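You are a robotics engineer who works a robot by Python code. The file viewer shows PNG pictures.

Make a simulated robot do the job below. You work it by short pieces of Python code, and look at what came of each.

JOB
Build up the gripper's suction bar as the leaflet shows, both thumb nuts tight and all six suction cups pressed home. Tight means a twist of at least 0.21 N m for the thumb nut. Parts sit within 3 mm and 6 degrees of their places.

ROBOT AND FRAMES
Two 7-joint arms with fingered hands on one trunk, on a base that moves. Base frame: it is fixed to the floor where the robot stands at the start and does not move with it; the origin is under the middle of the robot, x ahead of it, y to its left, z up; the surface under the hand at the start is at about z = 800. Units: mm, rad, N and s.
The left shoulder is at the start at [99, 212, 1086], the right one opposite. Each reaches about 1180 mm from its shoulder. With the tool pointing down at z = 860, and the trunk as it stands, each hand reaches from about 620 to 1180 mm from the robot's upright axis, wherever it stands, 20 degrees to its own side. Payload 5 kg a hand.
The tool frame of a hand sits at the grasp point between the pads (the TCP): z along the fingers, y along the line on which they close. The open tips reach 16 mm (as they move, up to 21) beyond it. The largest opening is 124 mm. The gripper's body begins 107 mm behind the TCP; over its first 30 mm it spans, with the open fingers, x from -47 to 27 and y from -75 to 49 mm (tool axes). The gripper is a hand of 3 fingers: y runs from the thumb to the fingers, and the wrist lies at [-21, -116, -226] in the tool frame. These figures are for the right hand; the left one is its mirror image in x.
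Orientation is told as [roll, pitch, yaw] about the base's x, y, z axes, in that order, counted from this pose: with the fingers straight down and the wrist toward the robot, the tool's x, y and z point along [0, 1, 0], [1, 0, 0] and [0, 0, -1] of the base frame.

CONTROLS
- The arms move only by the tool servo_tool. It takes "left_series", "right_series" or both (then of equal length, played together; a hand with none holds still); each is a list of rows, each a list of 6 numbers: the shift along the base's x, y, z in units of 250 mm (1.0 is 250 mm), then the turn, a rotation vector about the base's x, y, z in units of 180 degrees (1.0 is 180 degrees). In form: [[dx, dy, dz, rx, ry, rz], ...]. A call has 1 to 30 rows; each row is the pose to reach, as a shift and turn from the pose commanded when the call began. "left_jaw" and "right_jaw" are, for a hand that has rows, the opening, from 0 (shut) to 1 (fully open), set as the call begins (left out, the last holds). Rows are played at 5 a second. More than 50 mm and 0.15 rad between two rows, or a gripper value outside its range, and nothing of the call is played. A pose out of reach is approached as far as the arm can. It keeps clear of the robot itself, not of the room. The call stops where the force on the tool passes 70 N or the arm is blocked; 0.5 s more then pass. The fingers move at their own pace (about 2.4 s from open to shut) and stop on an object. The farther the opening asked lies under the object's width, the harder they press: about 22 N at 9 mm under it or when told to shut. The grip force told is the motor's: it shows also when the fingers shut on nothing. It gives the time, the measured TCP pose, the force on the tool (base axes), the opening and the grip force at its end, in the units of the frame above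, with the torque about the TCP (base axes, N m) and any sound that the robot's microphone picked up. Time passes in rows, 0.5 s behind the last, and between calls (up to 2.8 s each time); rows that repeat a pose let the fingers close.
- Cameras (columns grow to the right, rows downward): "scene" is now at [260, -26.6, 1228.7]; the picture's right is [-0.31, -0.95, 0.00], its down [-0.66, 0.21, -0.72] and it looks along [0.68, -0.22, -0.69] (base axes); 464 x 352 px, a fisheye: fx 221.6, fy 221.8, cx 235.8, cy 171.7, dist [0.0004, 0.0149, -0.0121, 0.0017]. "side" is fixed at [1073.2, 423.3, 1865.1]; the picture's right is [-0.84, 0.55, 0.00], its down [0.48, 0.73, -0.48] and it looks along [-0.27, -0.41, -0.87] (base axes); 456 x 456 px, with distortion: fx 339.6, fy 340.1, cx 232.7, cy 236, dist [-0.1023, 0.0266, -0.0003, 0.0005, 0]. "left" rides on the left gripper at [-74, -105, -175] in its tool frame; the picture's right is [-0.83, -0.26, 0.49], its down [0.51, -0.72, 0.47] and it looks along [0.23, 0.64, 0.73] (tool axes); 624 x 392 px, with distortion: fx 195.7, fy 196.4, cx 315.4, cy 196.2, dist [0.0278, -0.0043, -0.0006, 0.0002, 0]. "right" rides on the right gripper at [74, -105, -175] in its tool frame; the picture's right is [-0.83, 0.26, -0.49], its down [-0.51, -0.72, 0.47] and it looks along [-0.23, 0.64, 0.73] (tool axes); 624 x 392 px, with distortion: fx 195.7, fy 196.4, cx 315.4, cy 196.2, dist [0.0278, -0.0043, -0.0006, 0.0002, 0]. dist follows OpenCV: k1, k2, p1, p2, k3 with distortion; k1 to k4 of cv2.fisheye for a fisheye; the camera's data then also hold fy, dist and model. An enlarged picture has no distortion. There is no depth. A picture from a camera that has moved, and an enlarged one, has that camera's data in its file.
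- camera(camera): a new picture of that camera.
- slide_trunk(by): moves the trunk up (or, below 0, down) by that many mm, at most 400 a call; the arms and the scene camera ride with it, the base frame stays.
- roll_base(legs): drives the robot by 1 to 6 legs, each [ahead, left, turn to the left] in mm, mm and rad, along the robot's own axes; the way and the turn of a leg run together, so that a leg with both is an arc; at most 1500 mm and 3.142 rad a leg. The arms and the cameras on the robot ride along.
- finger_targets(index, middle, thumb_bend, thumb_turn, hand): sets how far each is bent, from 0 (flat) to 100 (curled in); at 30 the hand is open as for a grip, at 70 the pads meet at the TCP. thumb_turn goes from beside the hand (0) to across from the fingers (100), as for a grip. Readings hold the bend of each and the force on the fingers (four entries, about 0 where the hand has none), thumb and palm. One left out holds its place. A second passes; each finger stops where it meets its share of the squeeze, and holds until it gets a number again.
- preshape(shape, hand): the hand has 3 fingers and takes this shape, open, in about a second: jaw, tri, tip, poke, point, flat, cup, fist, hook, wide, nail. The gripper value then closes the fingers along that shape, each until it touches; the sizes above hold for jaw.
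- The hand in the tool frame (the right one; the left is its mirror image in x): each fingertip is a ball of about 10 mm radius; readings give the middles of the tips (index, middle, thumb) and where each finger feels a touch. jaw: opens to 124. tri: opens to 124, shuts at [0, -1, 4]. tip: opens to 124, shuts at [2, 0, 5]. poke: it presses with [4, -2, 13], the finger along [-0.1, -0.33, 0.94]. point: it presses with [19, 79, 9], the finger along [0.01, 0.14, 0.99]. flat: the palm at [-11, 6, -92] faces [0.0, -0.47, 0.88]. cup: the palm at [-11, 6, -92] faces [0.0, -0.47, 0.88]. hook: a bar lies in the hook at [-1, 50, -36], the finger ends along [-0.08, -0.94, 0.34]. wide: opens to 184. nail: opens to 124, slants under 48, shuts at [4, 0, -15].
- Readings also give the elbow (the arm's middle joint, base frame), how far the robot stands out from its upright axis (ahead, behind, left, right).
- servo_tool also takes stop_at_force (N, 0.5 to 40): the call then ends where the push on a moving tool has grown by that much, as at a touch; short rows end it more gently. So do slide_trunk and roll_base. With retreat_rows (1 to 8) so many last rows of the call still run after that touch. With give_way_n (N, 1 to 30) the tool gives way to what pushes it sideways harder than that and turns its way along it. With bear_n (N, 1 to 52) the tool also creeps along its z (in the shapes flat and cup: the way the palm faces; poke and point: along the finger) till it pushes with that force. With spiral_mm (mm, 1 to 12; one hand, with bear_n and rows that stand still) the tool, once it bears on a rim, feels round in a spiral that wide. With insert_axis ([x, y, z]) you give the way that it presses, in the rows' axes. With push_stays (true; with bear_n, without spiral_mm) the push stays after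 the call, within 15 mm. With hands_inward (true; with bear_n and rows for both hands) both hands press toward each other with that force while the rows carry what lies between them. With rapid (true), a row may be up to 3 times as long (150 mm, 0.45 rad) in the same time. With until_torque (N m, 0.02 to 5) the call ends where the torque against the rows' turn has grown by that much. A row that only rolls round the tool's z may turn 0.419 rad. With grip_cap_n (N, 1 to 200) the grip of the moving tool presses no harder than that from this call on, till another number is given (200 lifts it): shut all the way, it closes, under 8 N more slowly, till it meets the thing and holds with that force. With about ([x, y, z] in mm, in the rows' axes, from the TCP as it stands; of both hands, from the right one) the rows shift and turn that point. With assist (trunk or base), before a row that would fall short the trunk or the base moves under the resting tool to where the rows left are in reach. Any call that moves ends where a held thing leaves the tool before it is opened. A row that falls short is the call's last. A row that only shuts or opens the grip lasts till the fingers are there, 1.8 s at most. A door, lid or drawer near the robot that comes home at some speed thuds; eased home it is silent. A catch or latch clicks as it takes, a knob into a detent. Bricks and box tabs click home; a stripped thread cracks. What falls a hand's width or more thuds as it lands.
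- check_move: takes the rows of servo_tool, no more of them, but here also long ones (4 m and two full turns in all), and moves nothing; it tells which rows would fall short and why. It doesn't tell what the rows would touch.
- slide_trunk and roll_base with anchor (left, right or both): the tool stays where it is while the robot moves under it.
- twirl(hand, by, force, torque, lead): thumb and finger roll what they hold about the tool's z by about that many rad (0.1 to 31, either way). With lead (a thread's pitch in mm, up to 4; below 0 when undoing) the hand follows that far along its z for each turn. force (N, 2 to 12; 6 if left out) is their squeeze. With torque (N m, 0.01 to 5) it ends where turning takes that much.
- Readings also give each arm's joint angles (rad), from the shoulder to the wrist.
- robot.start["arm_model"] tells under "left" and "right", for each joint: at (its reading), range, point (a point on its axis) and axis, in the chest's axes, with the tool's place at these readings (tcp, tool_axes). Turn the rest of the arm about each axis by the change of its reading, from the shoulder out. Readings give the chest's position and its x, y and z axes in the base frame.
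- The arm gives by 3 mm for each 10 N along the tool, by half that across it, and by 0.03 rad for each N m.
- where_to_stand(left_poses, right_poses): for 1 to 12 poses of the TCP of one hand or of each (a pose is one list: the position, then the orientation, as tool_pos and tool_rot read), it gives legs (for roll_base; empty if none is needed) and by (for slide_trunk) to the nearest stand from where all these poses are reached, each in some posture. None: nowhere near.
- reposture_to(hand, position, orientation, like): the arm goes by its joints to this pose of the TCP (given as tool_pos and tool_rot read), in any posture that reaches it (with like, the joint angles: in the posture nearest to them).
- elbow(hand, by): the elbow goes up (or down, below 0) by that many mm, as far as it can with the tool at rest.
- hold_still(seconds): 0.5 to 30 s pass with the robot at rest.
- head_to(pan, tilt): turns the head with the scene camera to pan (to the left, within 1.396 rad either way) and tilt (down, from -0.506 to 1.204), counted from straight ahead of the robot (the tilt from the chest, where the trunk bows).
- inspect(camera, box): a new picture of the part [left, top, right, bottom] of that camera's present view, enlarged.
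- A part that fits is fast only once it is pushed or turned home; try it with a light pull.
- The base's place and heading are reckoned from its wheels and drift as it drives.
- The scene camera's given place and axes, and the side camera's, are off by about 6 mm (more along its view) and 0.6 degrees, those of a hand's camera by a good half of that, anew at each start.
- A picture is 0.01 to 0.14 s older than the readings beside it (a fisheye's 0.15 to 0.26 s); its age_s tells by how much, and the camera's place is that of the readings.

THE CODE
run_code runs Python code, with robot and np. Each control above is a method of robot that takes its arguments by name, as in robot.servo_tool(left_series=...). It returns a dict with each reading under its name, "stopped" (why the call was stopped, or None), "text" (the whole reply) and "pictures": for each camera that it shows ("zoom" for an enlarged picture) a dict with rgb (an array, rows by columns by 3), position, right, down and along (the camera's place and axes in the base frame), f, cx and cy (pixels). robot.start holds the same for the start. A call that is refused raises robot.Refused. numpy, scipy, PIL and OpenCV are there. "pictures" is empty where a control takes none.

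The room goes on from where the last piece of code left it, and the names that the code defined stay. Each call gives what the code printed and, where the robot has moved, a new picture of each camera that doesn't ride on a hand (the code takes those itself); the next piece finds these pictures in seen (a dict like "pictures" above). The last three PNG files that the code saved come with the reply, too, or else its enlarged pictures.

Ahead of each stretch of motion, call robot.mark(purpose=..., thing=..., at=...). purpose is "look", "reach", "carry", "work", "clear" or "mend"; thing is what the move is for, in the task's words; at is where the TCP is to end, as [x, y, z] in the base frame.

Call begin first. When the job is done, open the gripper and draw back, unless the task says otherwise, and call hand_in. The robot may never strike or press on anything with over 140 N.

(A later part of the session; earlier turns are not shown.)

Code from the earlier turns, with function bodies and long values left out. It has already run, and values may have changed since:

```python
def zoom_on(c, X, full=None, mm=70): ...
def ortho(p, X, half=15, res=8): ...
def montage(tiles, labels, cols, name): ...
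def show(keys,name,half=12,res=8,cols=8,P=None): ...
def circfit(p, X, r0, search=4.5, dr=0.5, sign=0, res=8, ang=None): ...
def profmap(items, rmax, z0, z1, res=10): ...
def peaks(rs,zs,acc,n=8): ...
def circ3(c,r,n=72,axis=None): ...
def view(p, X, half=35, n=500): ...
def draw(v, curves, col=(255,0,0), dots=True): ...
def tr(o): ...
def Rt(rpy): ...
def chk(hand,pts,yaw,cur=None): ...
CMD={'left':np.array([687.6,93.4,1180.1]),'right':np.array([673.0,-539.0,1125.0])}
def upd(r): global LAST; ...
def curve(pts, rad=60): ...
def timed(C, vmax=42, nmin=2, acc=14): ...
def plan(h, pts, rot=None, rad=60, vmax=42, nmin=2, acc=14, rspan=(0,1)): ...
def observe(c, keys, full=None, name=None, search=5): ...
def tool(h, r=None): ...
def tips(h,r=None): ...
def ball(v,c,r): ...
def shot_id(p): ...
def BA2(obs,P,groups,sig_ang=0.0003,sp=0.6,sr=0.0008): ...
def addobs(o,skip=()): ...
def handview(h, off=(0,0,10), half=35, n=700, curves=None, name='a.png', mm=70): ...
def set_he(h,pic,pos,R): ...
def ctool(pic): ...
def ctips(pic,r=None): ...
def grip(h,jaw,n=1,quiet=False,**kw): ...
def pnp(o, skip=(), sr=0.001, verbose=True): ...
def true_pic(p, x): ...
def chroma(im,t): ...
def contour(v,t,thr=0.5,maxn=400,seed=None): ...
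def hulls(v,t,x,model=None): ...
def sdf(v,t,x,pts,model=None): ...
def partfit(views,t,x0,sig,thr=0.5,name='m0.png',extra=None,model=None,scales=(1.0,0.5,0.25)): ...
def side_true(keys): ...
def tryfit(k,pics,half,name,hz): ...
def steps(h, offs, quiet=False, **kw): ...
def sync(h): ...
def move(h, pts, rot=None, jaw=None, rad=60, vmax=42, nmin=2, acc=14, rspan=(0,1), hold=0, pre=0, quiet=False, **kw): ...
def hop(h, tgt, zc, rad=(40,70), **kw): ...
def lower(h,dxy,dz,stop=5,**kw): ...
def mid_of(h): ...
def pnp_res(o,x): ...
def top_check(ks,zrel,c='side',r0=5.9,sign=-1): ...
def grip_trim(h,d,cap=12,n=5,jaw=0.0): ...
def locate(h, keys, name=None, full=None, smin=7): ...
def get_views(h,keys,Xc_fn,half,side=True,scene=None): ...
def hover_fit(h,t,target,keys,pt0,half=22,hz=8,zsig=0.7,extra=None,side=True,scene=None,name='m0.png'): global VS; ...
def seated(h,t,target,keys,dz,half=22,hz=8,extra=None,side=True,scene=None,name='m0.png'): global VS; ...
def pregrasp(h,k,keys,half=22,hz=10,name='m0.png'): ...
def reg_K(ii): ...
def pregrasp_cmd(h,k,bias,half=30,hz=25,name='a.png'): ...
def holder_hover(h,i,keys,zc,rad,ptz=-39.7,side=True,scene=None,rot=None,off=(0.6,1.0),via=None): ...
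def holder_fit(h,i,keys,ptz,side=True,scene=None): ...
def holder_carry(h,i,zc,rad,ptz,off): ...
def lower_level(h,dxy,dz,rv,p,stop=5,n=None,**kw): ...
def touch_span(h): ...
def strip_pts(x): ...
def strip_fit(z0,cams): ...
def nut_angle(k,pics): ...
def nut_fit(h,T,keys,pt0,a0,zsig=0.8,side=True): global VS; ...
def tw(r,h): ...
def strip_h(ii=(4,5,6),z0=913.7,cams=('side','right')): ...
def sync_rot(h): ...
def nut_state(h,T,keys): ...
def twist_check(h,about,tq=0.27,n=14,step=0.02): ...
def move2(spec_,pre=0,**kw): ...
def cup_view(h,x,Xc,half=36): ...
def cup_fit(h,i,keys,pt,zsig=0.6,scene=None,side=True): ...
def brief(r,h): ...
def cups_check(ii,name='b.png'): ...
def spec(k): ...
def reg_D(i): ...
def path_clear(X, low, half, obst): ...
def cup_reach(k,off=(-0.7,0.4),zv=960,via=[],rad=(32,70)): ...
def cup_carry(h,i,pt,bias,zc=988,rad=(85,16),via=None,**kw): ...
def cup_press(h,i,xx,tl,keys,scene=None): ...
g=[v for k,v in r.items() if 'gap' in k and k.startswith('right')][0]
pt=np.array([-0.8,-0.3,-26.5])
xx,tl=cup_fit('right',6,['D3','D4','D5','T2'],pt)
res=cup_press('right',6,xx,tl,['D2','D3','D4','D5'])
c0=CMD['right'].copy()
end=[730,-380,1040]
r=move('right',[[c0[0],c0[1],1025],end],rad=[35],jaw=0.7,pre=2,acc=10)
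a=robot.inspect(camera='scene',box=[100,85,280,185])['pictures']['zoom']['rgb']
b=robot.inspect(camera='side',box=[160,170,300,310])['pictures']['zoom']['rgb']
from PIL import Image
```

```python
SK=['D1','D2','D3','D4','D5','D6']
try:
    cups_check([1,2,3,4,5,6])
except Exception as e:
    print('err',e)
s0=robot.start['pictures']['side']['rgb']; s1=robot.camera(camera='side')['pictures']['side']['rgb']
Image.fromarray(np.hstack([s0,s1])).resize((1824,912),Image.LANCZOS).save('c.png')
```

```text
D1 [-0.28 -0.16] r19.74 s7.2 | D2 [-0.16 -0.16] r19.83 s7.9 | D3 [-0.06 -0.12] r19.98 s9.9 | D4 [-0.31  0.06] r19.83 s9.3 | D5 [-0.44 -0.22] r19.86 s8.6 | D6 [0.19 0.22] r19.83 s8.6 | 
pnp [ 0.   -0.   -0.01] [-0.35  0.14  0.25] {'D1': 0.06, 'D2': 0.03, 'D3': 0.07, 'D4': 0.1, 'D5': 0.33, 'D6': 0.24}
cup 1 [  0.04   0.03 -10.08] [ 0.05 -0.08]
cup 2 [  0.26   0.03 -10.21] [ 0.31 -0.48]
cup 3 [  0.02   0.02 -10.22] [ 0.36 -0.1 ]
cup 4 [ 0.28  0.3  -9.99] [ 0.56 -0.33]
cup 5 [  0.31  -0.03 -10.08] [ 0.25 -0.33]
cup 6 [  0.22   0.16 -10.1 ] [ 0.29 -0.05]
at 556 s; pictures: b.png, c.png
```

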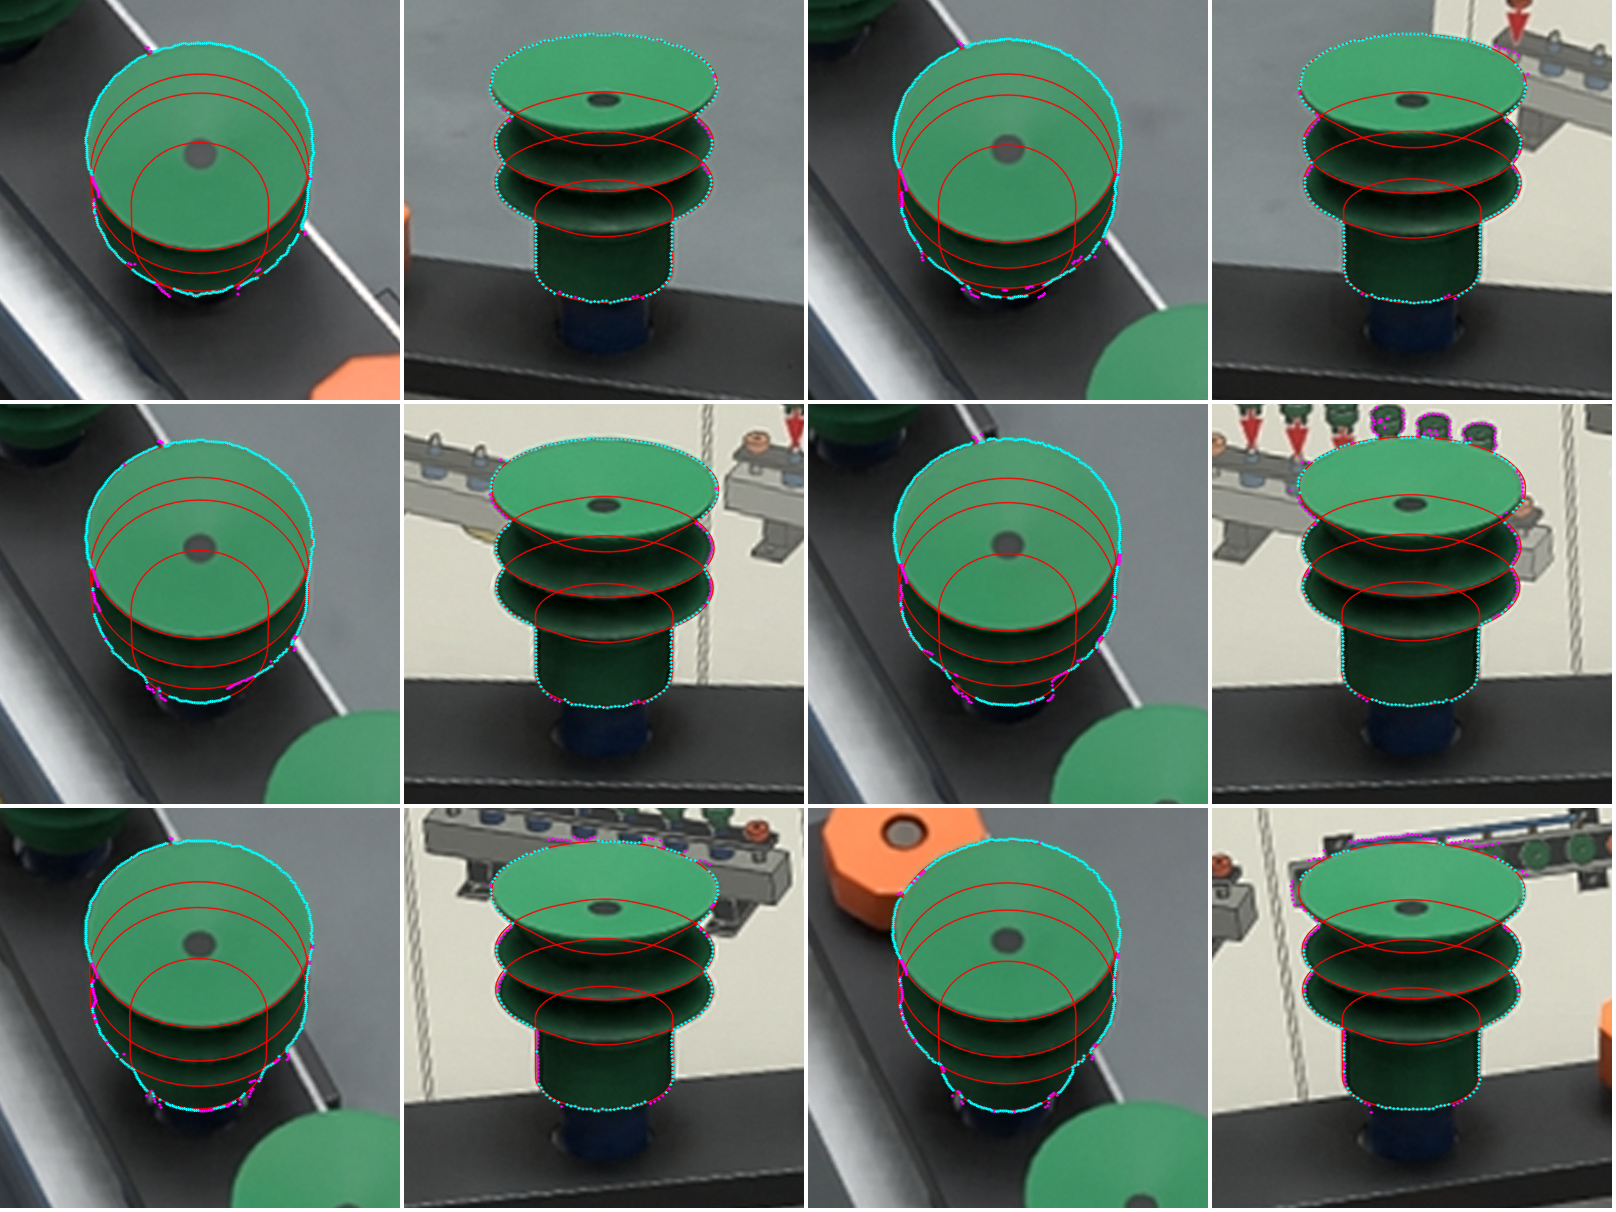

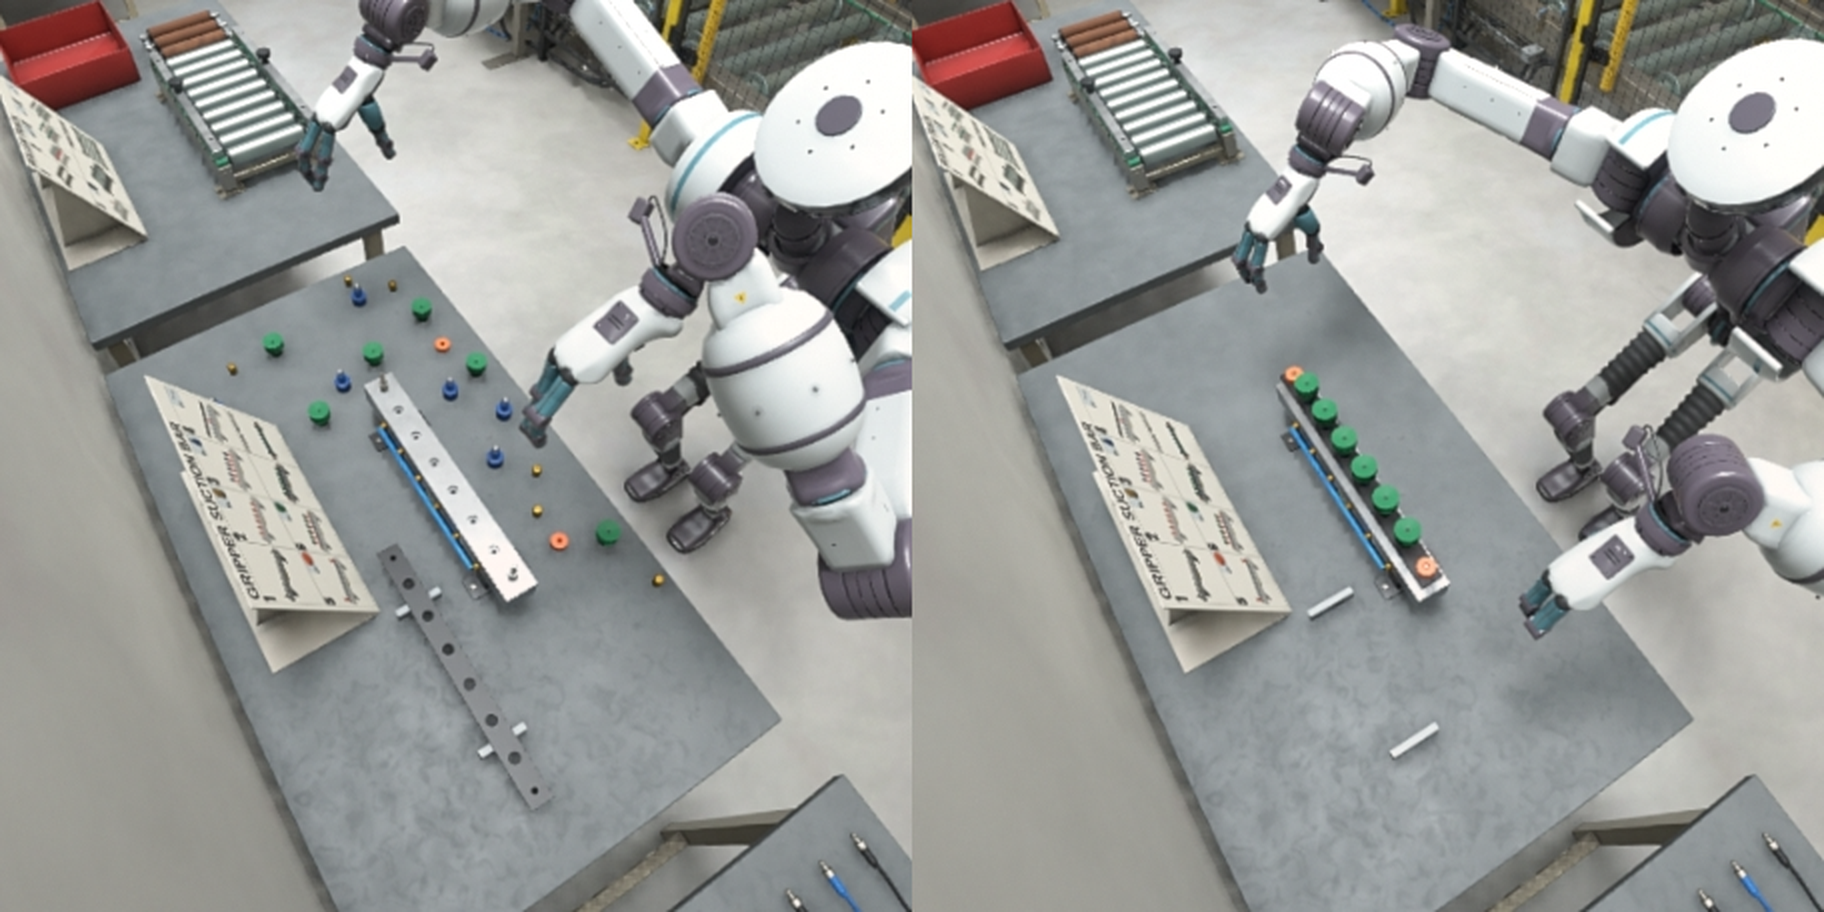

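Request:
hand_in()

```text
Handed in.
```

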